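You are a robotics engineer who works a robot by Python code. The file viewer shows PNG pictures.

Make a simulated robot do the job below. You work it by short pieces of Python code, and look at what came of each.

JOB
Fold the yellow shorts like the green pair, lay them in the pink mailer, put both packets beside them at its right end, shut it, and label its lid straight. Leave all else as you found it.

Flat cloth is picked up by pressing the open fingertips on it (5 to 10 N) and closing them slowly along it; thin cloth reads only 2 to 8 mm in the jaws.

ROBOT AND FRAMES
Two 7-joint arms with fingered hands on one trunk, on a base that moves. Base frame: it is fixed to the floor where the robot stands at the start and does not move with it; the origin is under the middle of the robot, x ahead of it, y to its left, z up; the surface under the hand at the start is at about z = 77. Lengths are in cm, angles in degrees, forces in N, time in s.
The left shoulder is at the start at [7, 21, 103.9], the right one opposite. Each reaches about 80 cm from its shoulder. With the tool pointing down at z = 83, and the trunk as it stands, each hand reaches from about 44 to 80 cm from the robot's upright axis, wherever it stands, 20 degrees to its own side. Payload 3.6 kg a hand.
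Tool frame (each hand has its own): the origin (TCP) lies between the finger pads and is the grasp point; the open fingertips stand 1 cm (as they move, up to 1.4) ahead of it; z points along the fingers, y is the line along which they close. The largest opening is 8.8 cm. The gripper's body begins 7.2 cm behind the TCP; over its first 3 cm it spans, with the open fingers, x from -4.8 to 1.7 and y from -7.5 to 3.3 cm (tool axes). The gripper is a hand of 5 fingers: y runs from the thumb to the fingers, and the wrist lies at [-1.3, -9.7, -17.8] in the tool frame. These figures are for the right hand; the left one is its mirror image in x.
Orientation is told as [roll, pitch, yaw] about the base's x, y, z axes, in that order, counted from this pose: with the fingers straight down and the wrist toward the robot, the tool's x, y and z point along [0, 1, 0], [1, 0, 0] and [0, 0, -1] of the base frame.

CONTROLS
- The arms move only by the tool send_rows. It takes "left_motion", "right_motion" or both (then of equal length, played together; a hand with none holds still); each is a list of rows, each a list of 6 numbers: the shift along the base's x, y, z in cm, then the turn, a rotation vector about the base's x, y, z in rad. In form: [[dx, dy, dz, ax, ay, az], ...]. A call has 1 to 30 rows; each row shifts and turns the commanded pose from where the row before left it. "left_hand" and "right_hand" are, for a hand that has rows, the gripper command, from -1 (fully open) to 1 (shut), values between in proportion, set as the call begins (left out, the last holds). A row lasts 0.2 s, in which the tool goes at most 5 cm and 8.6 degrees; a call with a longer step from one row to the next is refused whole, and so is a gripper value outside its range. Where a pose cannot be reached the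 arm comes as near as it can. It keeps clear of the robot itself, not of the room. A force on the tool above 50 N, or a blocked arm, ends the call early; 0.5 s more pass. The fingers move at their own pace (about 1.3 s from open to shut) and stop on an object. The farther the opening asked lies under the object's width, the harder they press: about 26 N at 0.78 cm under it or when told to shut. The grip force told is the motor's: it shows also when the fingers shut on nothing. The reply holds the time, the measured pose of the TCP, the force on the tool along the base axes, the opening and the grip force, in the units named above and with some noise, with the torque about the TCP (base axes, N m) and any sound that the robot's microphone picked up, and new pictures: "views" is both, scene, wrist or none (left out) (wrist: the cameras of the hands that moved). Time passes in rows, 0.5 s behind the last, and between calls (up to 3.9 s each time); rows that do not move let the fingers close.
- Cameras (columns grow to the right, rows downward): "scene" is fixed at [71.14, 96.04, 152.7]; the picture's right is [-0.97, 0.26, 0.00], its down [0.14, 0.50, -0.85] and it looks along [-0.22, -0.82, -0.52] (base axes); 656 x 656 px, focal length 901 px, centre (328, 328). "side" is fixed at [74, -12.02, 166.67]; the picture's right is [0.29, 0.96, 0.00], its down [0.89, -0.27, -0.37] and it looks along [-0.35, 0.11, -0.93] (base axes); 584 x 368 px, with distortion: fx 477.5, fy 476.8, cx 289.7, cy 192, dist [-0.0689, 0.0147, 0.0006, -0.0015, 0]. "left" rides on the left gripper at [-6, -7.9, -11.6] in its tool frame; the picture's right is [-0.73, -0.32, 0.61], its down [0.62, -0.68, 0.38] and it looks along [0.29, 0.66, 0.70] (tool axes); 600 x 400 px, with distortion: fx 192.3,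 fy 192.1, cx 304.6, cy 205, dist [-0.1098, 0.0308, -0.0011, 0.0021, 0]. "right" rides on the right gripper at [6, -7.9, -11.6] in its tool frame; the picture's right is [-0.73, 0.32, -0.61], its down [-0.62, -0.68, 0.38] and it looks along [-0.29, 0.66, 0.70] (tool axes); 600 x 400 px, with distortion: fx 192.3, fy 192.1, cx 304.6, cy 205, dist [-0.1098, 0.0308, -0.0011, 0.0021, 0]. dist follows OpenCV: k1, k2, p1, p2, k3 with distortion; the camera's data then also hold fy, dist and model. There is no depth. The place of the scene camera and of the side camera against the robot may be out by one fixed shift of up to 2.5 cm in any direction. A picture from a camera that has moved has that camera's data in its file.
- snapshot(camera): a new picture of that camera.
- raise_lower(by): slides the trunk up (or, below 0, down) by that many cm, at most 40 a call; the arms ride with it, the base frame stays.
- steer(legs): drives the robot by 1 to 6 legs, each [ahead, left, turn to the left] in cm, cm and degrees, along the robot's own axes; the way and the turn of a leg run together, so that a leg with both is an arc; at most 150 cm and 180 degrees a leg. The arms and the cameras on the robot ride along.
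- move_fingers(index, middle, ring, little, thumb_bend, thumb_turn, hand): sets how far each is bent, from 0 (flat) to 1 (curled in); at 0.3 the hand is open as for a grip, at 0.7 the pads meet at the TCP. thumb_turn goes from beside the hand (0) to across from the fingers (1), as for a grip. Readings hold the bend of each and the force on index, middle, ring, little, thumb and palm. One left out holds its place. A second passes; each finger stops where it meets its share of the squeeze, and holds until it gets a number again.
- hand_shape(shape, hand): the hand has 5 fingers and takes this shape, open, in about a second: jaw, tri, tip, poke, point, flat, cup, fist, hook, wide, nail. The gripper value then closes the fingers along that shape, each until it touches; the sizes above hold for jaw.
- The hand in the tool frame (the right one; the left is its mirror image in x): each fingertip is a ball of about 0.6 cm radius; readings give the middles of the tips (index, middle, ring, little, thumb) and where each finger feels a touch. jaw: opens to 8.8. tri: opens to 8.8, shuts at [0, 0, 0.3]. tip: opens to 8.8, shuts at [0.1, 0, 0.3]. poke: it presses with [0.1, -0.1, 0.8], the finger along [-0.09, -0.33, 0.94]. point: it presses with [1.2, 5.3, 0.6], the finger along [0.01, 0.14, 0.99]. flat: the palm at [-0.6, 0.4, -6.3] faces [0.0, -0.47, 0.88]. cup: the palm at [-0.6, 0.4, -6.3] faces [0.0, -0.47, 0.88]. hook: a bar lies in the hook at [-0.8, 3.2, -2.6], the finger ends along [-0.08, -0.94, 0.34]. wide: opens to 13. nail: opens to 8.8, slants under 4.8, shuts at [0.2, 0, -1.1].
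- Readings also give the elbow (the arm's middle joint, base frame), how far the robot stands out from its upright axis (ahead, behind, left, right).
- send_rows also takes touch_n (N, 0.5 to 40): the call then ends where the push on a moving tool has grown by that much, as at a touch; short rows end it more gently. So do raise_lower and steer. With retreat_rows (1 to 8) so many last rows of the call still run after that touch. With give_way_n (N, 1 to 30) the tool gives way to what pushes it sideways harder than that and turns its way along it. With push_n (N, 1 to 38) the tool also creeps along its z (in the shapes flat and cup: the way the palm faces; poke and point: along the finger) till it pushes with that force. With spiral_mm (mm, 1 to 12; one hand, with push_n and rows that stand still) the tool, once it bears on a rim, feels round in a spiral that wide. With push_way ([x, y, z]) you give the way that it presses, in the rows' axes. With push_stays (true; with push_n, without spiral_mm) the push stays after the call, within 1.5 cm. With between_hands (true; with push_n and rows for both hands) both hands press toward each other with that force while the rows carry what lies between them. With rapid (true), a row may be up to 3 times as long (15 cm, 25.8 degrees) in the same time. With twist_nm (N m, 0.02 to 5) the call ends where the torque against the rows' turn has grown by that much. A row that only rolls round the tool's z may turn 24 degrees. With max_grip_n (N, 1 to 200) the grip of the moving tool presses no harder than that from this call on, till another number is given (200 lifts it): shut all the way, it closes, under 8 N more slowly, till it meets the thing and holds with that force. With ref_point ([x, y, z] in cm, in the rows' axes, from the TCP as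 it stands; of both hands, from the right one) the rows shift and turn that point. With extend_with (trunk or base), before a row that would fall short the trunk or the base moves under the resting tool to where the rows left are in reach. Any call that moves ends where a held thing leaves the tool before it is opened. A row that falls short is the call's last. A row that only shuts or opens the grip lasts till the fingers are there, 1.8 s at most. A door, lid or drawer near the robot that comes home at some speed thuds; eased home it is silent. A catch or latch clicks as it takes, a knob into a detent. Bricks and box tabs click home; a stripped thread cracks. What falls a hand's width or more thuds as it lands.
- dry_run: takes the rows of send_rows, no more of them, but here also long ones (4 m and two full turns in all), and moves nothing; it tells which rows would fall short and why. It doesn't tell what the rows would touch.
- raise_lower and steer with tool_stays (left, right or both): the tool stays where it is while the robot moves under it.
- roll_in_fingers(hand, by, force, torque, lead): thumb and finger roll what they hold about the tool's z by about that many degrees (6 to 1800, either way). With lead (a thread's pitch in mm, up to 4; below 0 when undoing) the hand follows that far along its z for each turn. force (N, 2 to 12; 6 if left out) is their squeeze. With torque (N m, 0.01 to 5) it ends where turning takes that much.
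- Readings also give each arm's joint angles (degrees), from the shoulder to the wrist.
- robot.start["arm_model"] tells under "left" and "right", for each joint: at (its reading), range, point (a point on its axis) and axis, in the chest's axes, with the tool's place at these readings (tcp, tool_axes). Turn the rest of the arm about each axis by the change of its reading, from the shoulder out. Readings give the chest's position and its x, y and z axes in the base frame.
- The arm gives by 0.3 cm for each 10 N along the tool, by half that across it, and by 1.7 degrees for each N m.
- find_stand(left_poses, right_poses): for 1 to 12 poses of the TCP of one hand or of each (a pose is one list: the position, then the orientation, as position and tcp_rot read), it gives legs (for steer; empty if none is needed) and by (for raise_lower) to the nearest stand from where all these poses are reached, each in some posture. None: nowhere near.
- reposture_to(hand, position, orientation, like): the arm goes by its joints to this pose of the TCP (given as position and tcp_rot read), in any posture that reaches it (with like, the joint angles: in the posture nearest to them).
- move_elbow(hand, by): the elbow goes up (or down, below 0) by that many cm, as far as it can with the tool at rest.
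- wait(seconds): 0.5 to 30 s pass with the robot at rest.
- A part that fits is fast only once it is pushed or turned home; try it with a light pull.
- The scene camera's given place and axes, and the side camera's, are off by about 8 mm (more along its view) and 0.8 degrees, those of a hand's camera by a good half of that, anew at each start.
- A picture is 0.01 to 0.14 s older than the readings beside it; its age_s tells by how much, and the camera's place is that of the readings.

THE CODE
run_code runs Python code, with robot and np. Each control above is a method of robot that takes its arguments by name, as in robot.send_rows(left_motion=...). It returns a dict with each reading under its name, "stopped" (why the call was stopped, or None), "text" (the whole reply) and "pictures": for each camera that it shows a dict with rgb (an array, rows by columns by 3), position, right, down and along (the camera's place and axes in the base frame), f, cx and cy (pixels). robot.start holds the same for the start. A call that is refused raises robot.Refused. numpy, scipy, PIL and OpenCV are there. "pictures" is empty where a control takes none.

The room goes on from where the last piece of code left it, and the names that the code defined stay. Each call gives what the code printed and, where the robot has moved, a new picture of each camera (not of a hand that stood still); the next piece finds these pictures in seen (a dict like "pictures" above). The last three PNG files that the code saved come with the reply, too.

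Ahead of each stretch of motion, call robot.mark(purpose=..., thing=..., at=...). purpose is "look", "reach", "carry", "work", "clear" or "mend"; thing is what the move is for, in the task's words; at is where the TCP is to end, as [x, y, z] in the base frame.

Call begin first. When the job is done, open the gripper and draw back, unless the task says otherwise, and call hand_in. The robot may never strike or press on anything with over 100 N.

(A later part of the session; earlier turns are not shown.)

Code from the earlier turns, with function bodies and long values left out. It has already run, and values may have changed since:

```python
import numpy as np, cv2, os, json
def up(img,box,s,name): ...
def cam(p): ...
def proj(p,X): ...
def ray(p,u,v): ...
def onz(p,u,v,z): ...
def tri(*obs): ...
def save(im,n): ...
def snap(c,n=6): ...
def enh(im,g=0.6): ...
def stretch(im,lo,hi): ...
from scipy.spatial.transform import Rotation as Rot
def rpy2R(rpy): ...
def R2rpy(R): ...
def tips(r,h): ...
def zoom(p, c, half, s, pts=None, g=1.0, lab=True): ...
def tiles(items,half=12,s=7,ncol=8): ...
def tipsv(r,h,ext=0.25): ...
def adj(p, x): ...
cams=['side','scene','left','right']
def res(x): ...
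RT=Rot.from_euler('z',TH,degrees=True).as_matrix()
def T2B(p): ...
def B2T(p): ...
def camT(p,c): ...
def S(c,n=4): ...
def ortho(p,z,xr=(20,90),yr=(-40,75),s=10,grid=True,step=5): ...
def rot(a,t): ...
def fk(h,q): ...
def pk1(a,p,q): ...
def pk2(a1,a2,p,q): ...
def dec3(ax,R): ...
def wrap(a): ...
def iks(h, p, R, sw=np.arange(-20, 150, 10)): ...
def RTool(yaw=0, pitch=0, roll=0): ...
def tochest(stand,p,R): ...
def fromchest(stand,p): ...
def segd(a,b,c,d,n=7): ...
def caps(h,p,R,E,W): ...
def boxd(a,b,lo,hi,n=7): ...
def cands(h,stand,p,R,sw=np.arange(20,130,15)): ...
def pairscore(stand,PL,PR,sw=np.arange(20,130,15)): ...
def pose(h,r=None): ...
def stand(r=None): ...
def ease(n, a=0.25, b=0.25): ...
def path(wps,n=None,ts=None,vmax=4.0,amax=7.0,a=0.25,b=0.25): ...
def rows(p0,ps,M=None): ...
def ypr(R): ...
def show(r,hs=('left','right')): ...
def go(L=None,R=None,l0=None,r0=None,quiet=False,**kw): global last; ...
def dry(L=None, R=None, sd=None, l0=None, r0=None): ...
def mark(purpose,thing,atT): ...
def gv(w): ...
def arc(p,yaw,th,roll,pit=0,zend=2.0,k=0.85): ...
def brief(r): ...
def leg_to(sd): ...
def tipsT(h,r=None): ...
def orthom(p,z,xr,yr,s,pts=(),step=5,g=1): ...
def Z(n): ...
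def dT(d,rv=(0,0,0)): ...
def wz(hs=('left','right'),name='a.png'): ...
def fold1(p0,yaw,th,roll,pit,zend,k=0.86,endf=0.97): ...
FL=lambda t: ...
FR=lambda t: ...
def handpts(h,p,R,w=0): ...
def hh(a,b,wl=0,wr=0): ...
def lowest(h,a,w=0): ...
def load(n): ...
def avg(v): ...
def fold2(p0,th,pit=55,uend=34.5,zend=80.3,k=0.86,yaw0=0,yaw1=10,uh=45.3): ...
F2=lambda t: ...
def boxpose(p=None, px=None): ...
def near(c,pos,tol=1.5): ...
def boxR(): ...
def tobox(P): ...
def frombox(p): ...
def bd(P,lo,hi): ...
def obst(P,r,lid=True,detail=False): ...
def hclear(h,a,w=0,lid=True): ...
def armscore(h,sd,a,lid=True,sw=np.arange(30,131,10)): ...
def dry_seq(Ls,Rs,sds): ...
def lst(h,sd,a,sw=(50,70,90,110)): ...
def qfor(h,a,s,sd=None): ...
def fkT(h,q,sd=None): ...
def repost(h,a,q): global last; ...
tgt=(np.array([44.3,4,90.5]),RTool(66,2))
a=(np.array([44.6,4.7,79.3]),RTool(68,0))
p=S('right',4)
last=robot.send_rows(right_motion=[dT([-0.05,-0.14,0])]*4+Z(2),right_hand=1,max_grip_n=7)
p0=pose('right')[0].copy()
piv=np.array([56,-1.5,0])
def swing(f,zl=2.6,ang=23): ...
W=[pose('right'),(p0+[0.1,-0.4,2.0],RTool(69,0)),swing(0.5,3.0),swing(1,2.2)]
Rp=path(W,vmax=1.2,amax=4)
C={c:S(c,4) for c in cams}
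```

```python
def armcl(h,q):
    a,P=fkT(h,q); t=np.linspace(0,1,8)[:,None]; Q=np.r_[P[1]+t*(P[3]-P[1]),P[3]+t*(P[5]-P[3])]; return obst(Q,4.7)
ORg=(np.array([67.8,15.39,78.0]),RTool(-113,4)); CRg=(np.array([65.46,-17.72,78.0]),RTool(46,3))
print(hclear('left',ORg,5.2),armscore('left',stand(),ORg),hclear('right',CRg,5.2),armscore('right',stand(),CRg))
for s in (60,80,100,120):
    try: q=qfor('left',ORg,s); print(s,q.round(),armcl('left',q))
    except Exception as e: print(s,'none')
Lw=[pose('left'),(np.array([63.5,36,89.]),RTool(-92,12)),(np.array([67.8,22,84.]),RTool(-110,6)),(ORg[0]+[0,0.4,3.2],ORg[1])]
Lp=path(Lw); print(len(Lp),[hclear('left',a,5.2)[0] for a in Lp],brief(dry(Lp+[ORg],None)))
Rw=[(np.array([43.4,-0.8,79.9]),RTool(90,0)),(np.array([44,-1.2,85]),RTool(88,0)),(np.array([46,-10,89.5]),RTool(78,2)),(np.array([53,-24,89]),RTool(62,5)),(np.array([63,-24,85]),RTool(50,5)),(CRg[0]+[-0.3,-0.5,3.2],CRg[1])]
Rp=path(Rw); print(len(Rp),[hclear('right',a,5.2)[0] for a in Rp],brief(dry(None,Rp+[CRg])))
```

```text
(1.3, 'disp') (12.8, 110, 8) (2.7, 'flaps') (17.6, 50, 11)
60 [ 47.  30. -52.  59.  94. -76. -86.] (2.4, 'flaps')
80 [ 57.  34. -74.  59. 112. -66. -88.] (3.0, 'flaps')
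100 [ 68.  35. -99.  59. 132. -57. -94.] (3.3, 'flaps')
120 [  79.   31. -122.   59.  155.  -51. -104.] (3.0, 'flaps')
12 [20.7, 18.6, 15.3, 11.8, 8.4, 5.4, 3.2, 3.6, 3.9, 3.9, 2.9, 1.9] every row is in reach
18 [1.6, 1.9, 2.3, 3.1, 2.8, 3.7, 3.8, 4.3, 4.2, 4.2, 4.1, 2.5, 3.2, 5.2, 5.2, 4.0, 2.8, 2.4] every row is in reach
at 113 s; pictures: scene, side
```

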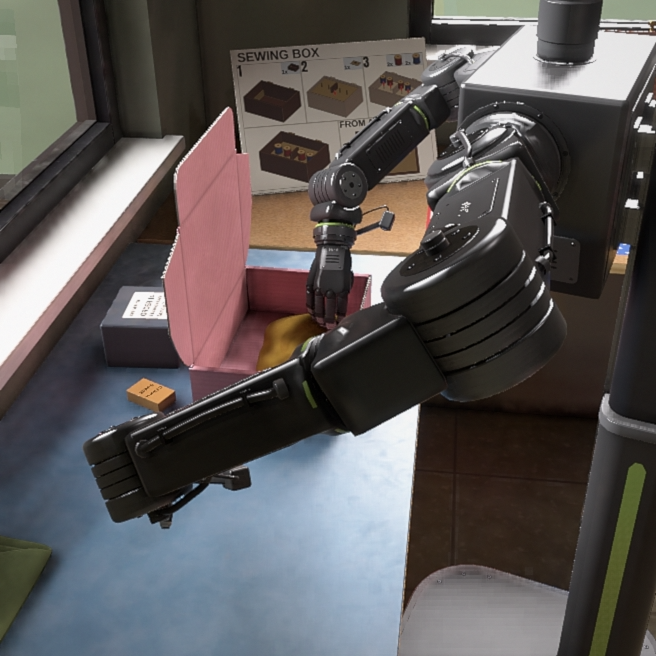

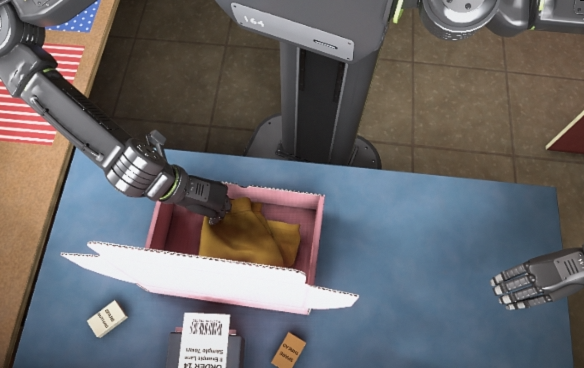

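```python
mark('work','yellow shorts',[43.6,-0.6,78.9])
last=robot.send_rows(right_motion=[dT([0.15,0.15,-0.6]),dT([0.15,0.15,-0.7]),dT([0.05,0.05,-0.4])]+Z(3),push_n=4); show(last,['right'])
p0=pose('right')[0]
Rp=path([pose('right'),(p0+[0.1,0,1.2],RTool(90,0)),(np.array([44.2,-1.2,85]),RTool(88,0)),(np.array([46,-9,89.3]),RTool(79,2))],n=13,a=0.5,ts=[0,.12,.5,1])
Lp=path(Lw,n=13)
d=brief(dry(Lp,Rp)); print(d)
if 'every row' in d:
    mark('reach','orange packet',ORg[0])
    r=go(Lp,Rp,right_hand=gv(2.6),left_hand=gv(5.2))
    C={c:S(c,6) for c in cams}
    save(np.hstack([enh(ortho(C['side'],78.5,(34,62),(-14,22),22),.8),enh(ortho(C['right'],78.5,(34,62),(-14,22),22),.8)]),'a.png')
    save(np.hstack([orthom(C['left'],78.43,(58,78),(4,26),30,tipsT('left')),zoom(C['scene'],(285,345),(75,50),6,g=.85)]),'b.png')
```

```text
t 114.6 stopped: None | stand [ 12.   14.8 -16.2 118.5] | sound None
  right p [43.58 -0.5  79.13] ypr [90.9 -0.1  0.1] F [-0.5 -0.3  1.2] w 0.0 g 12.2 ff [0.0, 0.1, 0.1, 0.0, 0.0, 0.0] 
     q [64.9, 43.6, -101.0, 110.5, 90.9, -42.9, -50.2] elb [ 28. -32. 108.]
  + left_mean force [-0.36, -0.05, 0.42]
  + right_mean force [0.1, -0.6, 0.49]
  + right joints allow a turn about the tool's z of [90.0, -180.0]
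every row is in reach
t 118.6 stopped: None | stand [ 12.   14.5 -16.2 118.4] | sound None
  left p [67.74 15.68 81.1 ] ypr [-113.     4.1    0. ] F [ 0.1  0.2 -0.1] w 5.26 g 0.1 ff [0.1, 0.0, 0.0, 0.0, 0.0, 0.0] 
     q [65.7, 39.1, -86.3, 66.5, 120.7, -61.9, -86.0] elb [ 51.  43. 108.]
  right p [45.9  -9.07 89.11] ypr [79.2  2.1  0.2] F [-0.6 -0.2 -0.2] w 2.52 g 0.1 ff [0.0, 0.0, 0.0, 0.1, 0.0, 0.0] 
     q [73.1, 59.9, -92.3, 116.5, 104.4, -49.9, -50.6] elb [ 22. -36. 113.]
  + left joints allow a turn about the tool's z of [30.0, -40.0]
  + right joints allow a turn about the tool's z of [90.0, -160.0]
at 119 s; pictures: scene, right, left, side, a.png, b.png
```

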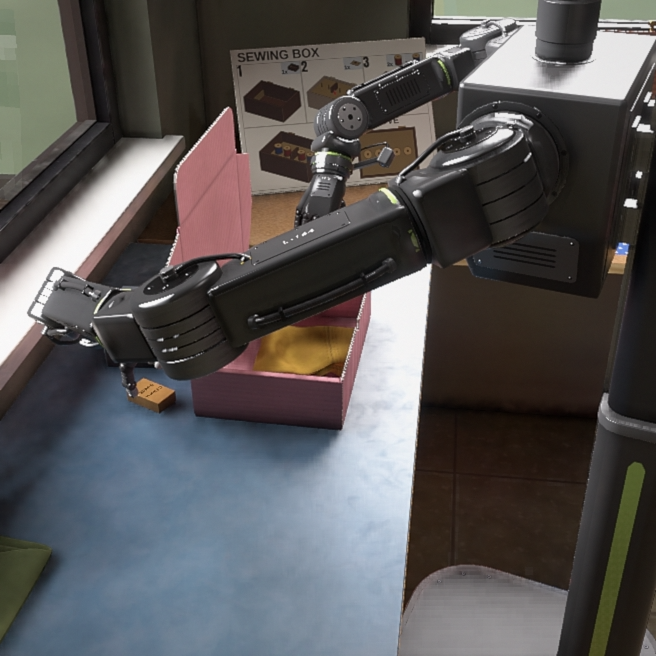

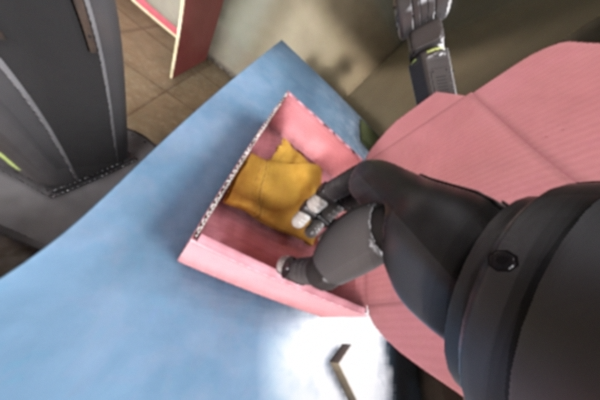

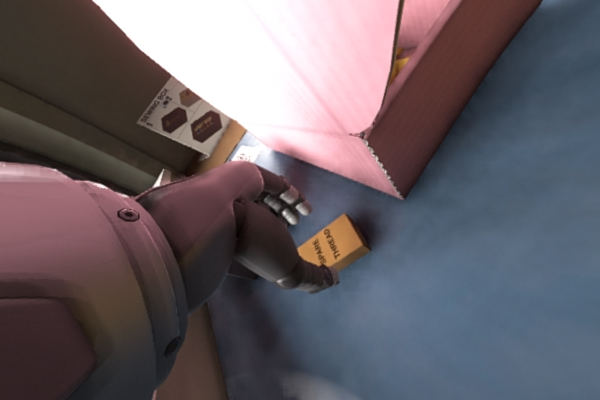

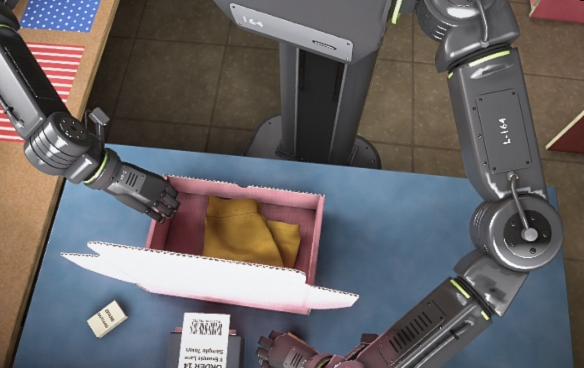

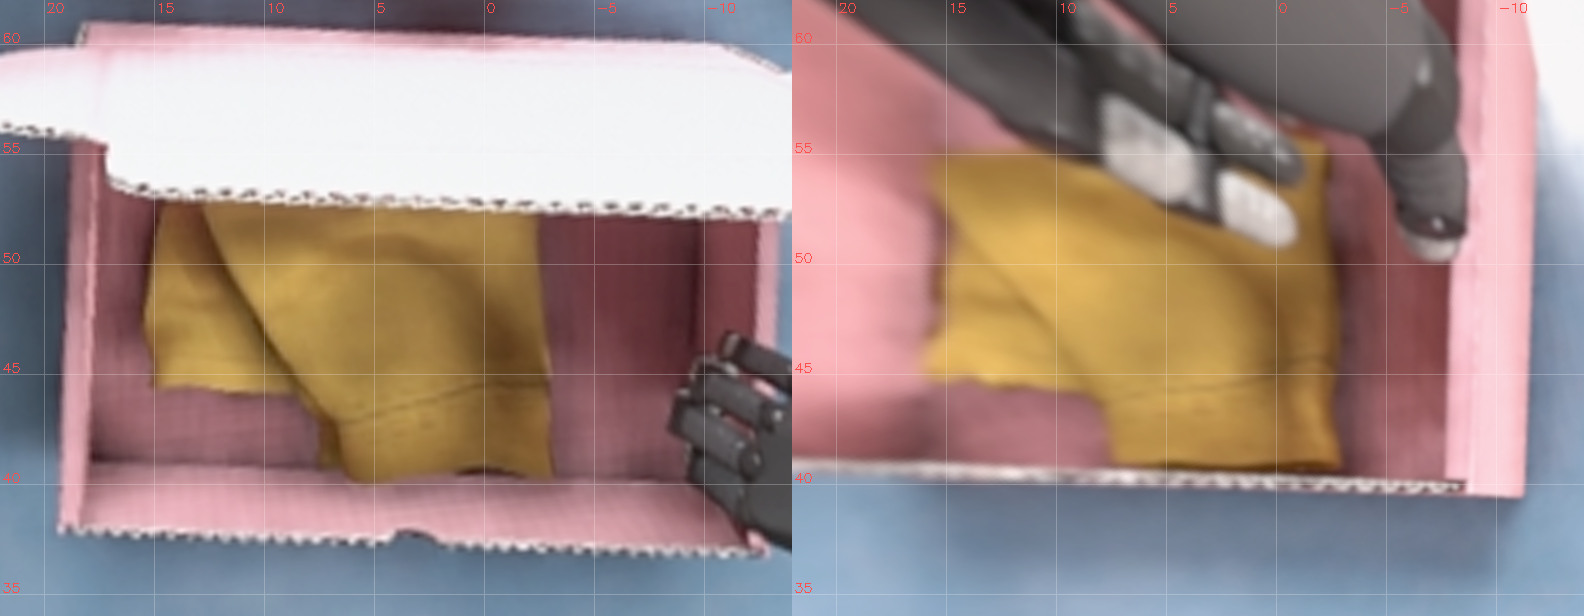

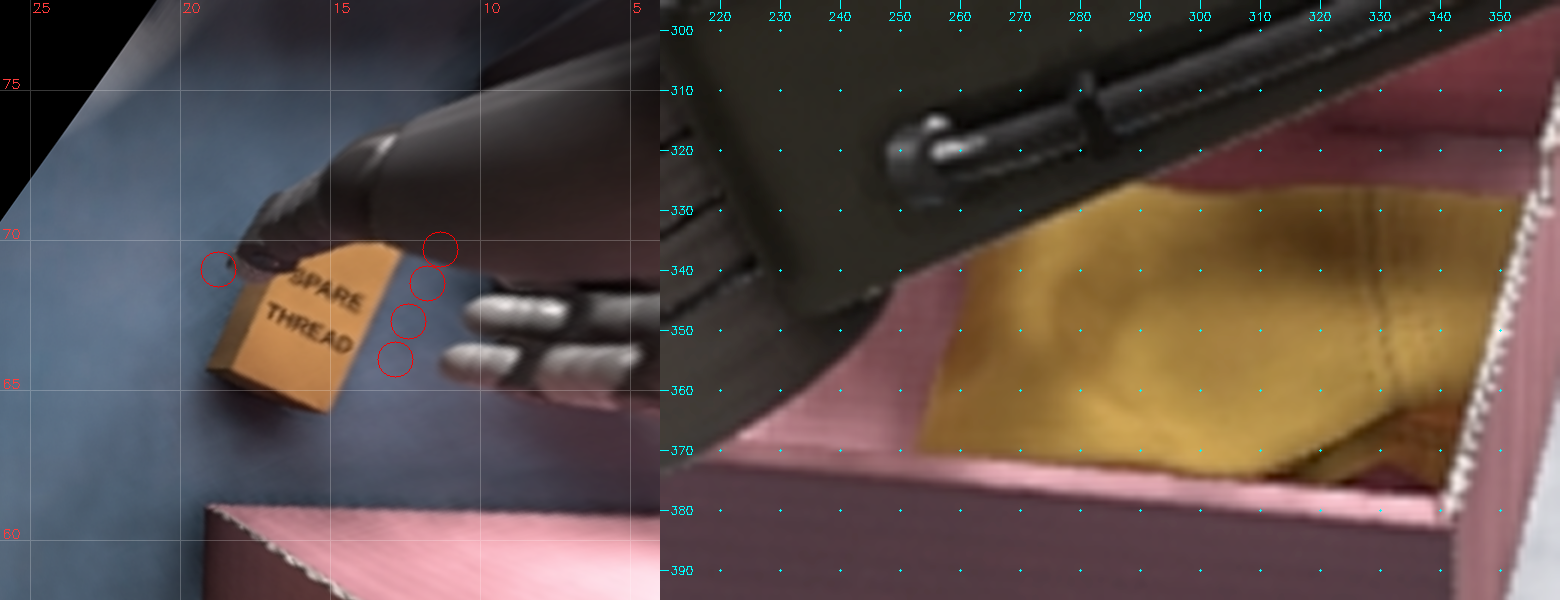

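```python
Rp=path([pose('right'),(np.array([53,-23,89]),RTool(62,5)),(np.array([63,-23.5,85]),RTool(50,5)),(CRg[0]+[-0.2,-0.3,3.0],CRg[1])],n=13)
Lp=path([pose('left'),ORg],n=5); Lp+=[Lp[-1]]*8
d=brief(dry(Lp,Rp)); print(d,[hclear('right',a,5.2)[0] for a in Rp])
if 'every row' in d:
    mark('reach','both packets',CRg[0])
    r=go(Lp,Rp,right_hand=gv(5.2))
    C={c:S(c,4) for c in cams}
    save(np.hstack([orthom(C['right'],78.43,(56,74),(-28,-8),30,tipsT('right')),zoom(C['left'],(320,240),(60,45),6,g=.85)]),'a.png')
```

```text
every row is in reach [3.9, 3.5, 3.8, 4.7, 3.6, 3.5, 2.5, 1.8, 4.2, 5.1, 4.2, 2.8, 2.3]
t 121.9 stopped: None | stand [ 12.   14.6 -16.2 118.6] | sound None
  left p [67.94 15.38 78.2 ] ypr [-113.     3.7    0. ] F [ 0.4 -0.8  4.6] w 5.22 g 0.0 ff [0.1, 0.1, 0.0, 0.0, 4.8, 0.1] 
     q [62.6, 35.5, -85.6, 60.4, 120.2, -61.4, -89.6] elb [ 52.  41. 106.]
  right p [ 65.44 -17.86  81.13] ypr [45.7  2.9 -0.2] F [-0.1  0.6 -0.7] w 5.22 g 0.0 ff [0.0, 0.0, 0.1, 0.0, 0.1, 0.0] 
     q [68.7, 37.3, -91.5, 65.1, 112.8, -39.1, -52.3] elb [ 31. -30. 109.]
  + left_touch [None, None, None, None, [-0.36, -3.7, 0.95]]
  + left joints allow a turn about the tool's z of [30.0, -40.0]
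  + right joints allow a turn about the tool's z of [10.0, -40.0]
at 122 s; pictures: scene, right, left, side, a.png
```

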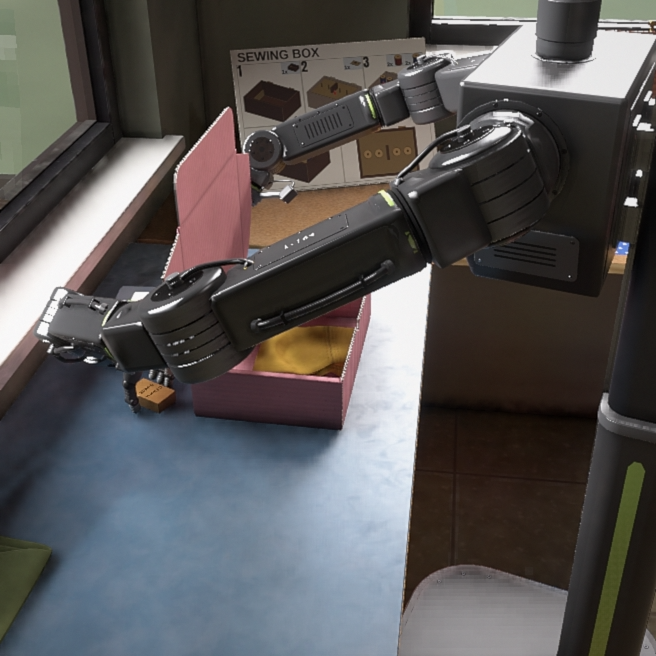

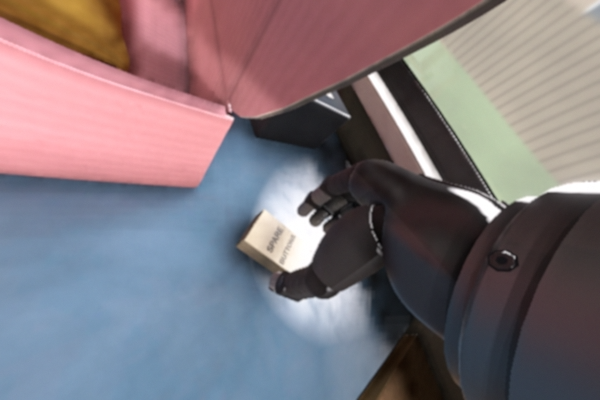

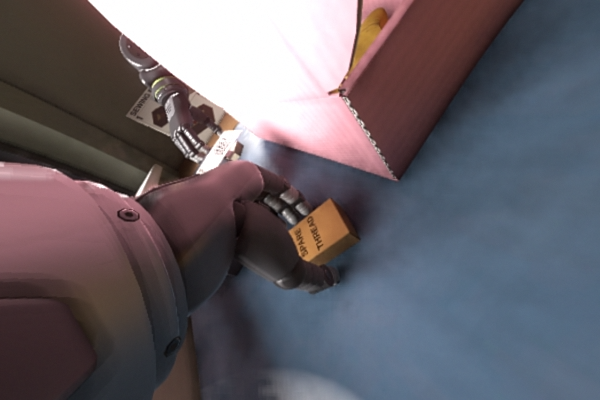

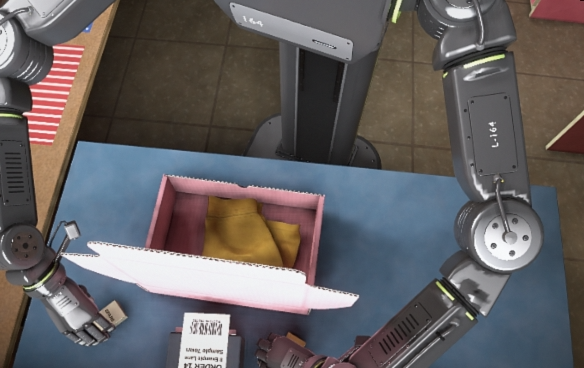

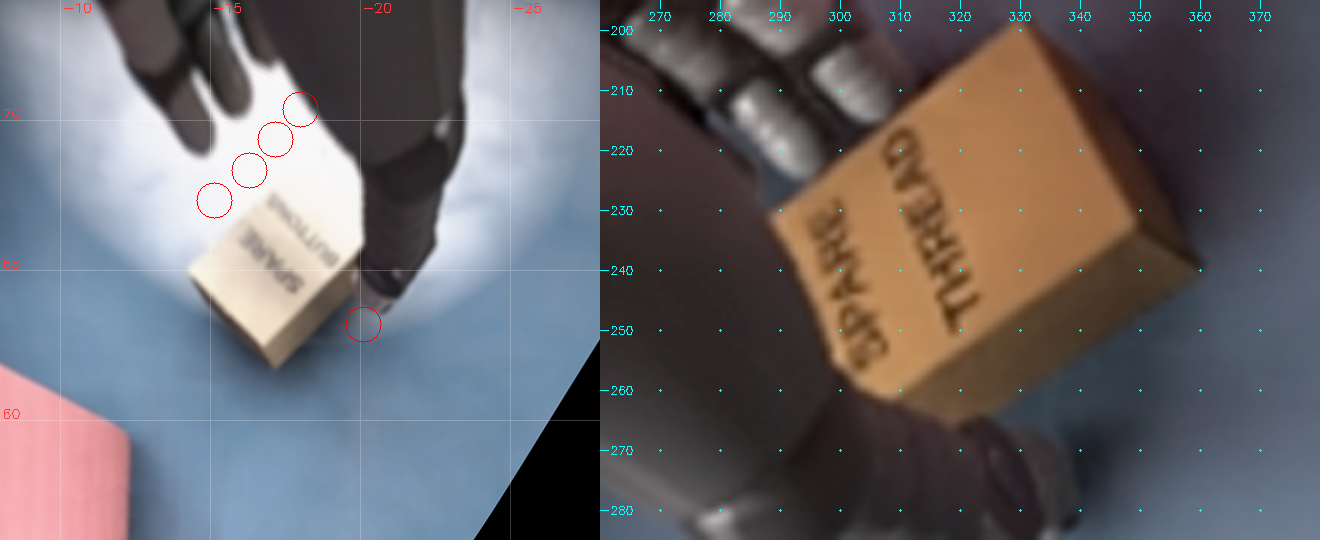

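```python
Lp=path([pose('left'),(pose('left')[0]+[0,0,0.22],RTool(-113,2.5))],n=5)
Rp=path([pose('right'),(np.array([65.55,-17.7,78.25]),RTool(45.5,1))],n=5)
mark('reach','both packets',Rp[-1][0])
r=go(Lp,Rp)
mark('work','both packets',Rp[-1][0])
last=robot.send_rows(left_motion=Z(4),right_motion=Z(4),left_hand=0.7,right_hand=0.7,max_grip_n=8); show(last)
print(last['left_fingertips'],last['right_fingertips'])
```

```text
t 123.6 stopped: None | stand [ 12.2  14.6 -16.2 118.7] | sound None
  left p [67.98 15.42 78.26] ypr [-1.13e+02  2.40e+00  1.00e-01] F [-0.4 -0.7  0.2] w 5.27 g 0.1 ff [0.0, 0.0, 0.1, 0.0, 0.0, 0.1] 
     q [63.1, 35.9, -86.3, 61.9, 118.8, -60.7, -88.1] elb [ 51.  41. 107.]
  right p [ 65.47 -17.83  78.18] ypr [46.   1.1  0.2] F [0.6 0.1 0.1] w 5.22 g 0.0 ff [0.1, 0.0, 0.0, 0.1, 0.0, 0.1] 
     q [66.0, 33.6, -90.8, 58.9, 112.8, -39.8, -55.1] elb [ 32. -28. 108.]
  + left joints allow a turn about the tool's z of [30.0, -40.0]
  + right joints allow a turn about the tool's z of [10.0, -30.0]
t 125.8 stopped: None | stand [ 12.2  14.6 -16.2 118.7] | sound None
  left p [67.88 15.34 78.26] ypr [-113.     2.6    0. ] F [ 0.5  0.1 -0.5] w 2.94 g 8.0 ff [4.3, 1.9, 1.4, 0.0, 7.5, 0.1] 
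     q [63.1, 35.9, -86.2, 62.0, 118.8, -60.7, -87.9] elb [ 51.  41. 107.]
  right p [ 65.48 -17.84  78.18] ypr [46.   1.1  0.2] F [-0.2 -0.1 -0.9] w 2.97 g 7.9 ff [4.2, 2.0, 1.6, 0.0, 7.8, 0.1] 
     q [66.1, 33.6, -90.8, 58.9, 112.8, -39.8, -55.1] elb [ 32. -28. 108.]
  + left_mean force [0.19, -0.18, 0.08]
  + left_touch [[-0.47, 1.73, 0.24], [0.91, 1.53, 0.32], [2.25, 1.59, 0.02], None, [-0.01, -1.87, 0.23]]
  + right_mean force [0.03, -0.03, -0.05]
  + right_touch [[0.52, 1.68, 0.42], [-0.89, 1.59, 0.26], [-2.32, 1.5, -0.03], None, [0.04, -1.91, 0.33]]
  + left joints allow a turn about the tool's z of [30.0, -40.0]
  + right joints allow a turn about the tool's z of [10.0, -30.0]
[[-0.47, 2.11, 0.35], [0.95, 2.11, 0.26], [2.32, 2.05, 0.08], [3.49, 1.67, -1.01], [-0.01, -2.28, 0.32]] [[0.5, 2.06, 0.41], [-0.98, 1.96, 0.3], [-2.25, 1.87, 0.04], [-3.54, 1.68, -1.0], [-0.07, -2.28, 0.27]]
at 126 s; pictures: scene, right, left, side
```

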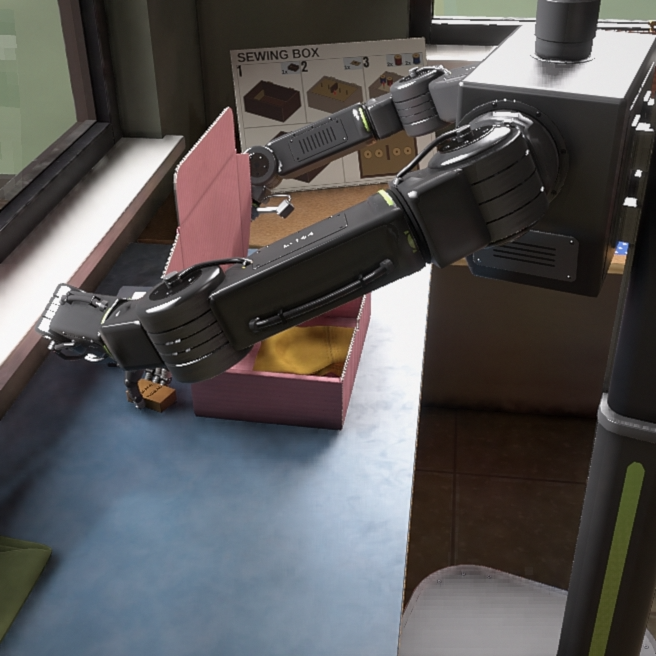

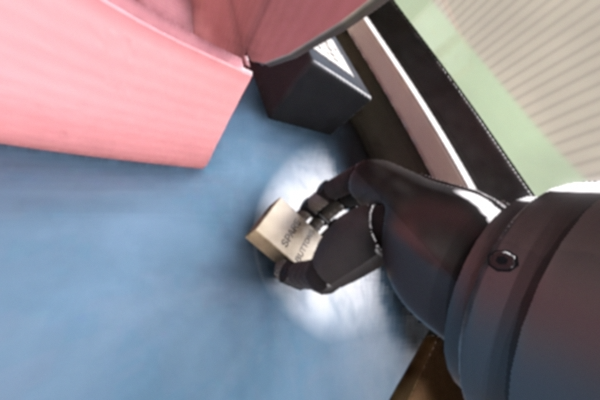

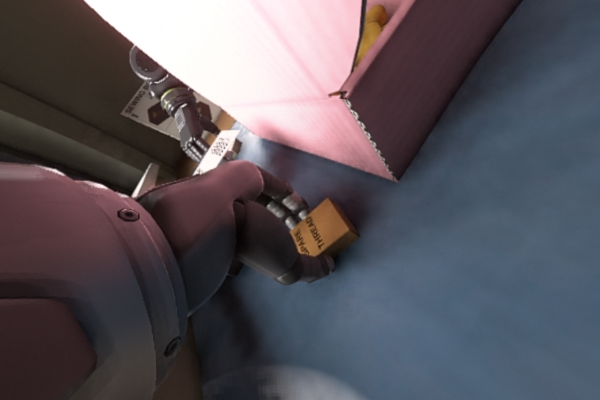

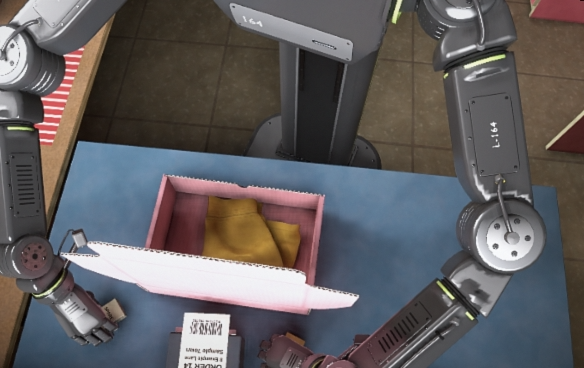

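```python
PL=(np.array([52.6,-5.6,78.9]),RTool(-91.7,14))
Lw=[pose('left'),(np.array([67.9,17,81.5]),RTool(-112,4)),(np.array([66.5,27,86.5]),RTool(-104,8)),(np.array([59,33.5,89]),RTool(-92,12)),(np.array([51.5,27,89.5]),RTool(-88,14)),(np.array([50.8,12,88.5]),RTool(-90,14)),(np.array([52,-2.5,85.5]),RTool(-91.7,14)),(PL[0]+[0,0,1.3],PL[1])]
Lp=path(Lw,vmax=4.3); print(len(Lp),[hclear('left',a,3.2)[0] for a in Lp],hclear('left',PL,4.2))
rw=(np.array([47,-22,89.5]),RTool(76,-4))
Rw=[pose('right'),(np.array([65.3,-18.8,81.5]),RTool(47,2)),(np.array([62.5,-24.5,86]),RTool(52,4)),(np.array([53,-25.5,89]),RTool(64,2)),rw]
Rp=path(Rw,n=len(Lp)-4); Rp+=[Rp[-1]]*4; print([hclear('right',a,3.2)[0] for a in Rp],min(hh(a,b,3.2,3.2) for a,b in zip(Lp,Rp)))
d=brief(dry(Lp+[PL],Rp+[Rp[-1]])); print(d)
for a in Lp[::3]: print(a[0].round(),armscore('left',stand(),a))
```

```text
23 [1.9, 2.7, 3.7, 4.1, 3.8, 3.2, 2.6, 4.3, 5.3, 4.2, 4.2, 4.6, 4.0, 2.6, 3.3, 3.6, 3.0, 2.4, 1.9, 1.6, 1.4, 1.1, 0.8] (0.5, 'rw')
[2.6, 2.5, 2.7, 3.0, 3.8, 4.8, 5.3, 5.1, 4.3, 3.8, 4.1, 5.1, 5.8, 6.1, 6.1, 6.3, 6.6, 7.0, 7.2, 7.2, 7.2, 7.2, 7.2] 10.7
every row is in reach
[68. 16. 79.] (12.8, 100, 8)
[68. 19. 83.] (26.8, 110, 7)
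[65. 29. 87.] (27.9, 110, 6)
[55. 32. 89.] (28.1, 90, 8)
[51. 21. 89.] (15.3, 60, 7)
[51.  9. 88.] (14.8, 50, 10)
[52. -2. 86.] (8.0, 30, 11)
[53. -5. 81.] (5.6, 30, 11)
at 126 s; pictures: scene, side
```

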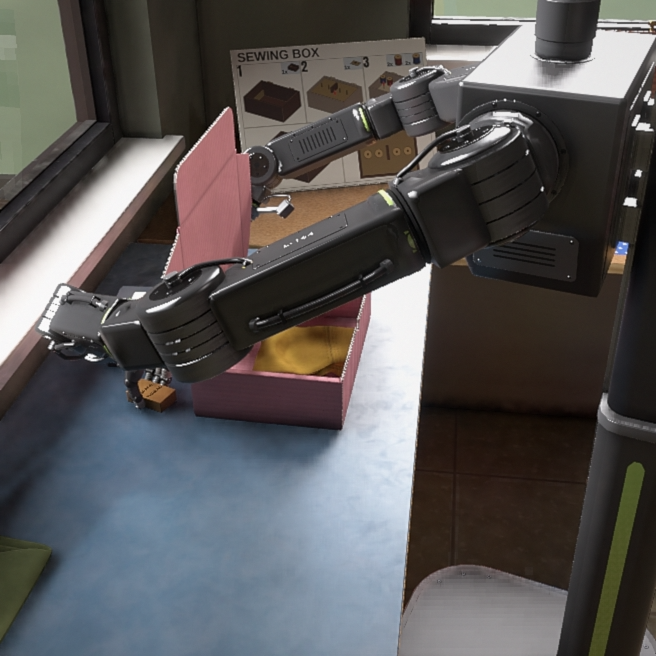

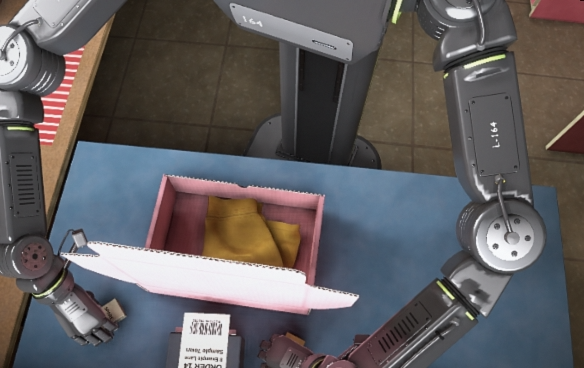

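```python
PL=(np.array([52.2,-5.6,78.9]),RTool(-88.5,14))
Lw=[pose('left'),(np.array([67.9,17,81.5]),RTool(-112,4)),(np.array([66.5,27,86.5]),RTool(-104,8)),(np.array([59,34,89]),RTool(-92,12)),(np.array([51,27,89.5]),RTool(-86,14)),(np.array([50.3,12,88.5]),RTool(-87,14)),(np.array([51.6,-2.5,85.5]),RTool(-88,14)),(PL[0]+[0,0,1.2],PL[1])]
Lp=path(Lw,vmax=4.3); Rp=path(Rw,n=len(Lp)-4); Rp+=[Rp[-1]]*4
d=brief(dry(Lp,Rp)); print(d)
if 'every row' in d:
    mark('carry','both packets',PL[0])
    r=go(Lp,Rp)
    C={c:S(c,4) for c in cams}
    save(np.hstack([orthom(C['left'],77.3,(38,62),(-14,14),24,tipsT('left')),orthom(C['side'],77.3,(38,62),(-14,20),24,tipsT('left'))]),'a.png')
```

```text
every row is in reach
t 131.7 stopped: None | stand [ 12.1  14.5 -16.2 118.7] | sound None
  left p [52.24 -5.43 80.1 ] ypr [-88.4  14.1   0. ] F [-0.8 -0.4  0.4] w 2.87 g 7.7 ff [4.0, 1.4, 1.8, 0.0, 7.2, 0.0] 
     q [52.4, 25.9, -86.0, 96.0, 55.6, -30.0, -1.0] elb [ 49.  37. 101.]
  right p [ 46.95 -22.12  89.54] ypr [75.5 -3.8 -0.3] F [ 0.4  0.5 -0.1] w 2.97 g 7.6 ff [3.9, 2.2, 1.2, 0.0, 7.4, 0.1] 
     q [73.5, 67.9, -88.8, 103.3, 111.3, -60.9, -66.7] elb [ 18. -38. 115.]
  + left_touch [[-0.49, 1.74, 0.36], [0.89, 1.56, 0.26], [2.31, 1.58, -0.07], None, [0.01, -1.95, 0.32]]
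  + right_touch [[0.62, 1.72, 0.34], [-0.91, 1.57, 0.34], [-2.33, 1.48, -0.03], None, [-0.03, -1.83, 0.28]]
  + left joints allow a turn about the tool's z of [10.0, -80.0]
  + right joints allow a turn about the tool's z of [110.0, -80.0]
at 132 s; pictures: scene, right, left, side, a.png
```

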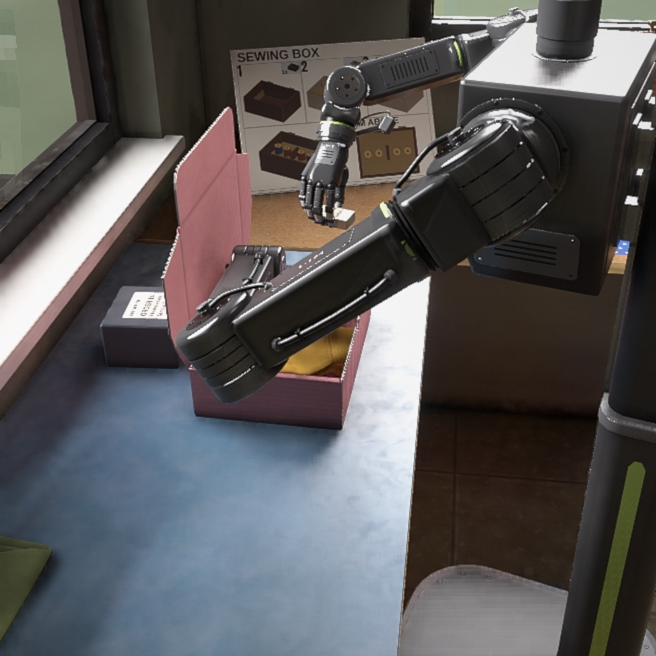

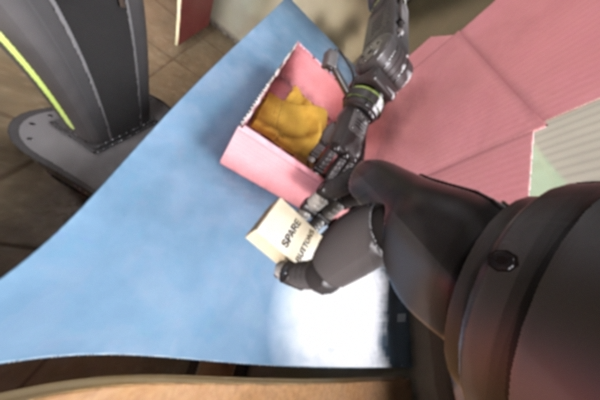

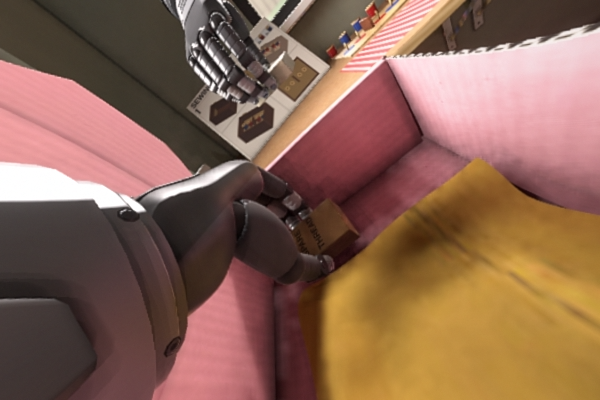

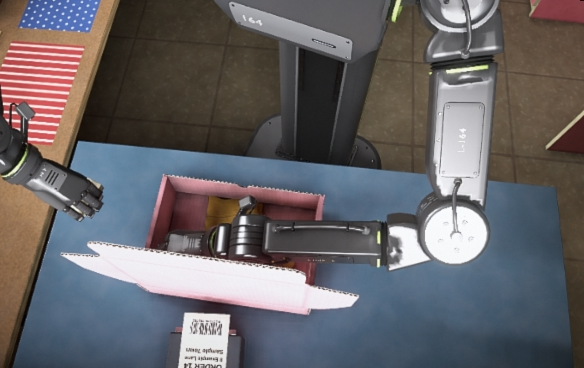

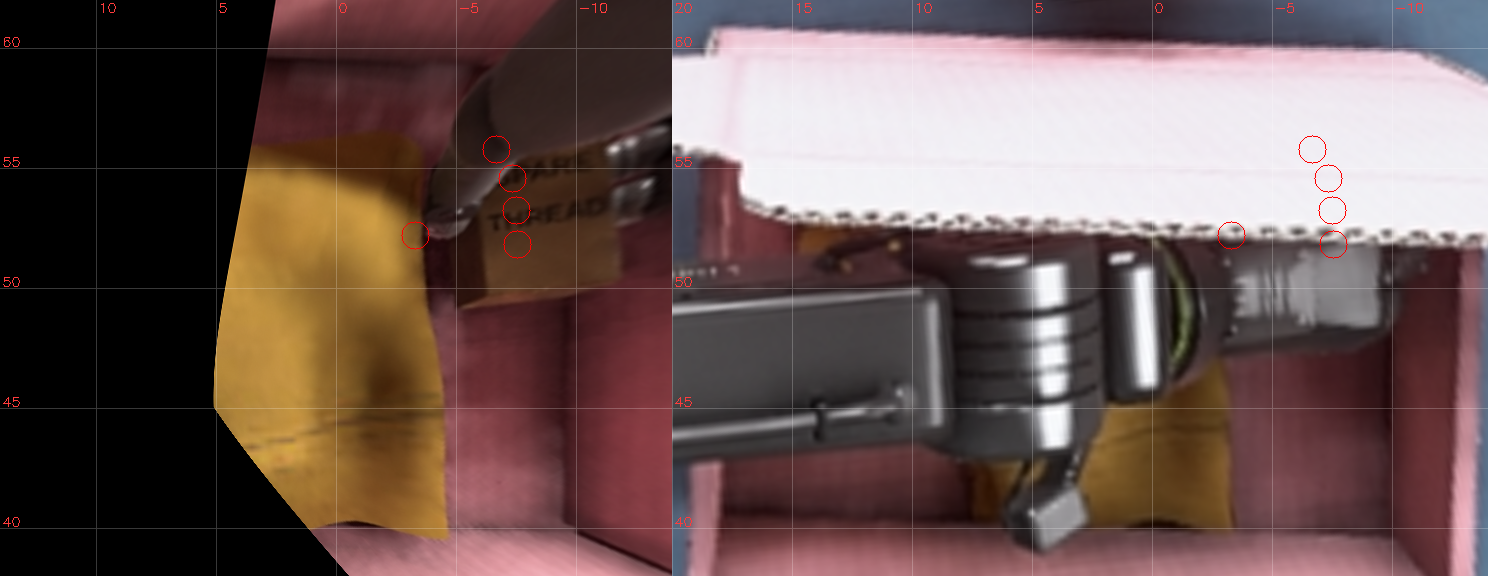

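```python
mark('carry','orange packet',PL[0])
a=(np.array([52.3,-5.7,78.3]),RTool(-90.5,13))
r=go(path([pose('left'),a],n=6,a=0.2,b=0.1),None,touch_n=2.5)
print(r['text'][:160])
mark('clear','orange packet',pose('left')[0])
last=robot.send_rows(left_motion=Z(1)+[dT([0,0.1,0.15])],left_hand=gv(4.2)); show(last,['left'])
p=S('left',4); save(zoom(p,(340,230),(90,70),6,g=.75),'a.png')
```

```text
t 133.5 stopped: stopped in row 6 (left hand): the force on the tool changed by as much as was asked; the commanded pose now lies on the row's line, as far along as the tool got | stand [ 12.1  14.5 -16.2 118.7] | sound None
  left p [52.15 -5.93 78.82] ypr [-90.   12.9   0. ] F [ 0.4  0.9 -0.4] w 2.87 g 7.7 ff [5.5, 2.7, 1.1, 0.0, 9.3, 0.0] 
     q [53.4, 24.0, -88.1, 92.4, 59.8, -28.9, -5.4] elb [ 50.  36. 101.]
  + left_touch [[-0.47, 1.71, 0.36], [0.91, 1.58, 0.27], [2.27, 1.44, 0.0], None, [-0.14, -1.81, 0.34]]
  + right_touch [[0.61, 1.77, 0.46], [-0.84, 1.63, 0.21], [-2.2, 1.51, 0.0], None, [-0.02, -1.9, 0.35]]
  + left joints allow a turn about the tool's z of [150.0, -80.0]
  + stopped in row 6 (left hand) the force on the tool changed by as much as was asked; the commanded pose now lies on the row's line, as far along as the tool got
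time: 133.5
left_position: [45.73, -25.75, 78.82]
left_tcp_rot: [0.0, -12.9, -112.9]
left_contact_force: [0.7, 0.7, -0.4]
left_torque: [0.01, 0.0, 0.05]
left_wi
t 134.9 stopped: None | stand [ 12.1  14.5 -16.2 118.7] | sound None
  left p [52.15 -5.81 78.89] ypr [-90.  13.   0.] F [-0.3 -0.5  0.9] w 4.23 g 0.1 ff [0.0, 0.0, 0.0, 0.0, 0.5, 0.0] 
     q [53.4, 24.4, -88.0, 92.7, 59.8, -28.9, -5.4] elb [ 49.  36. 101.]
  + left_touch [None, None, None, None, [-0.22, -3.24, 1.0]]
  + right_touch [[0.58, 1.7, 0.38], [-0.87, 1.62, 0.36], [-2.19, 1.51, 0.04], None, [-0.01, -1.96, 0.36]]
  + left joints allow a turn about the tool's z of [150.0, -80.0]
at 135 s; pictures: scene, left, side, a.png
```

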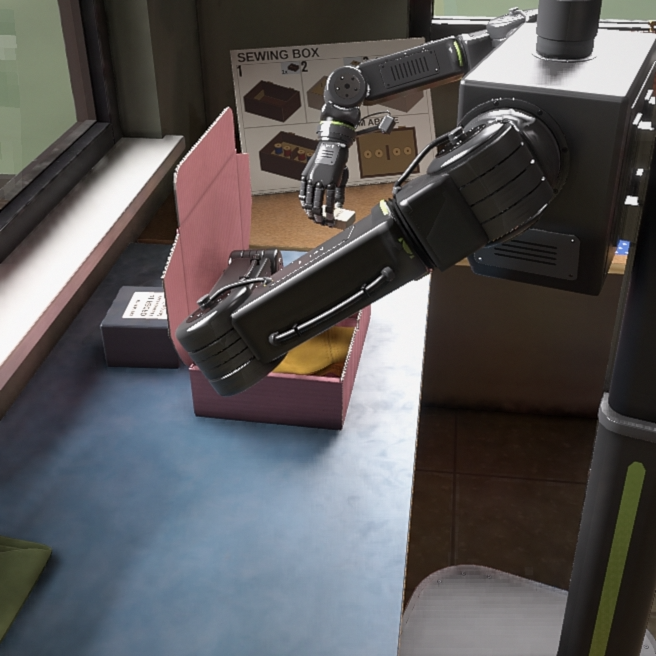

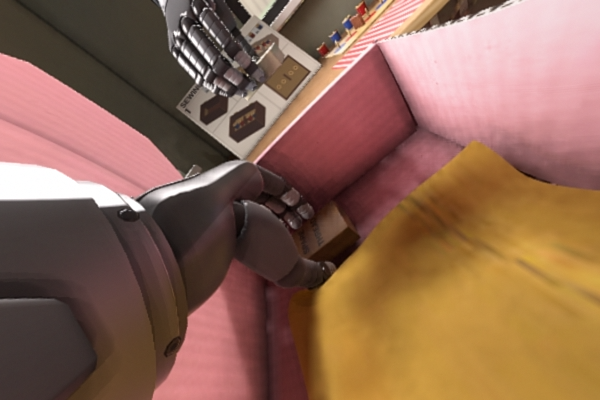

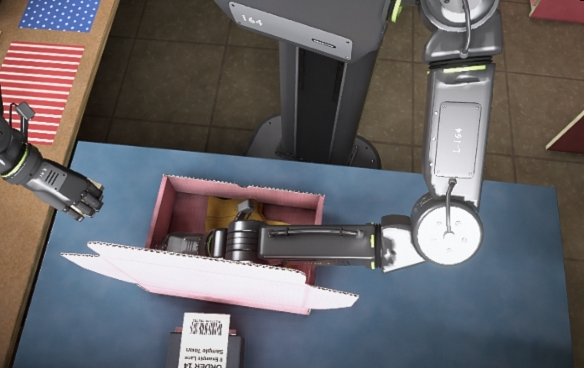

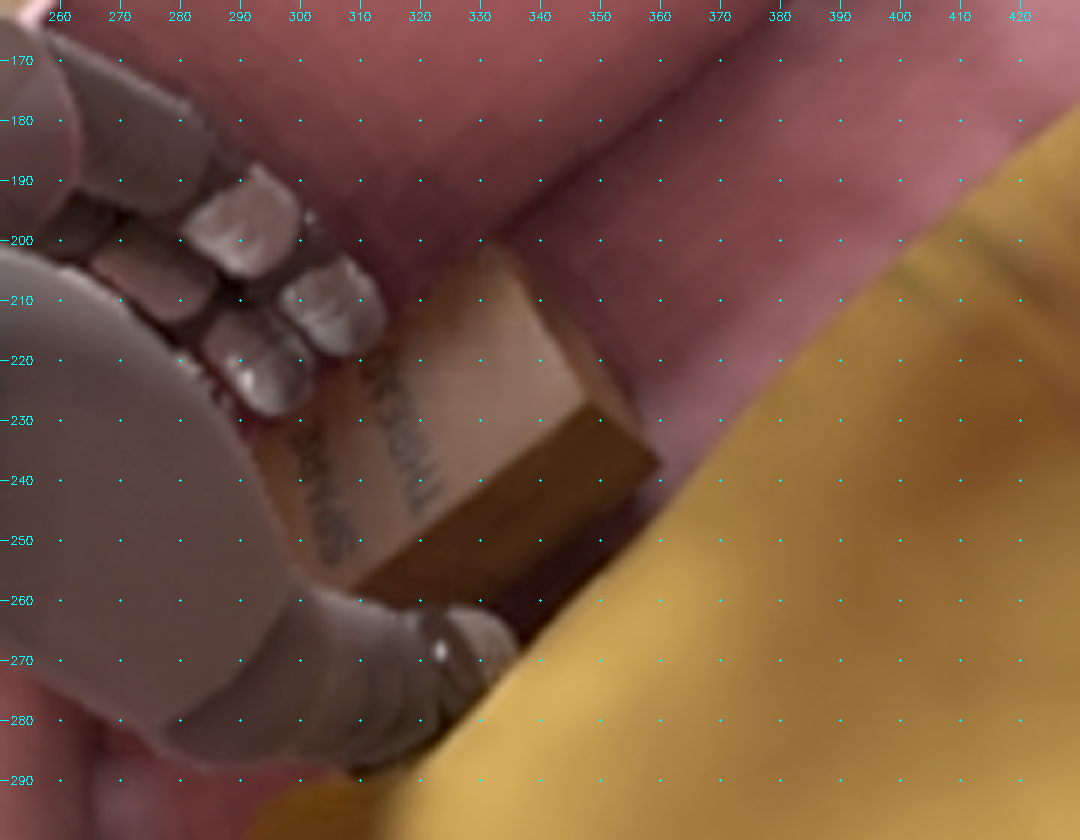

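```python
a=(np.array([50.3,6.0,80.2]),RTool(-83,0))
Lp=path([pose('left'),(np.array([52,-5.2,82]),RTool(-90,12)),(np.array([51,0.5,83.8]),RTool(-86,5)),a],n=11)
print([hclear('left',x,4.2)[0] for x in Lp],brief(dry(Lp,None)))
mark('reach','yellow shorts',a[0]-[0,0,1])
r=go(Lp,None)
last=robot.send_rows(left_motion=[dT([0,0,-0.3])]+Z(4),push_n=2.5); show(last,['left'])
C={c:S(c,4) for c in cams}
save(np.hstack([orthom(C['left'],78.2,(38,62),(-12,20),22,tipsT('left')),orthom(C['side'],78.2,(38,62),(-12,20),22,tipsT('left'))]),'a.png')
```

```text
[0.2, 0.4, 0.9, 2.1, 3.3, 3.9, 4.1, 4.3, 4.5, 4.6, 4.6] every row is in reach
t 137.7 stopped: None | stand [ 12.1  14.5 -16.2 118.7] | sound None
  left p [50.57  6.18 80.12] ypr [-83.3  -0.2  -0.2] F [-0.1 -0.2 -0.5] w 4.17 g 0.0 ff [0.1, 0.1, 0.1, 0.1, 0.0, 0.0] 
     q [52.3, 41.3, -86.5, 114.1, 49.2, -45.6, 10.1] elb [ 48.  44. 103.]
  + right_touch [[0.56, 1.75, 0.36], [-0.95, 1.54, 0.26], [-2.22, 1.46, -0.04], None, [-0.01, -1.93, 0.35]]
  + left joints allow a turn about the tool's z of [190.0, -50.0]
t 138.9 stopped: None | stand [ 12.1  14.5 -16.2 118.7] | sound None
  left p [50.61  6.2  79.53] ypr [-83.3  -0.2  -0.2] F [ 0.1 -0.5  0.5] w 4.17 g 0.1 ff [0.1, 0.0, 0.0, 0.0, 0.0, 0.0] 
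     q [51.7, 41.1, -86.7, 113.4, 48.7, -44.9, 9.8] elb [ 48.  45. 103.]
  + left_mean force [-0.04, -0.2, 0.63]
  + right_mean force [0.21, -0.05, -0.08]
  + right_touch [[0.64, 1.66, 0.34], [-0.91, 1.58, 0.33], [-2.27, 1.47, 0.01], None, [0.08, -1.9, 0.26]]
  + left joints allow a turn about the tool's z of [190.0, -50.0]
at 139 s; pictures: scene, left, side, a.png
```

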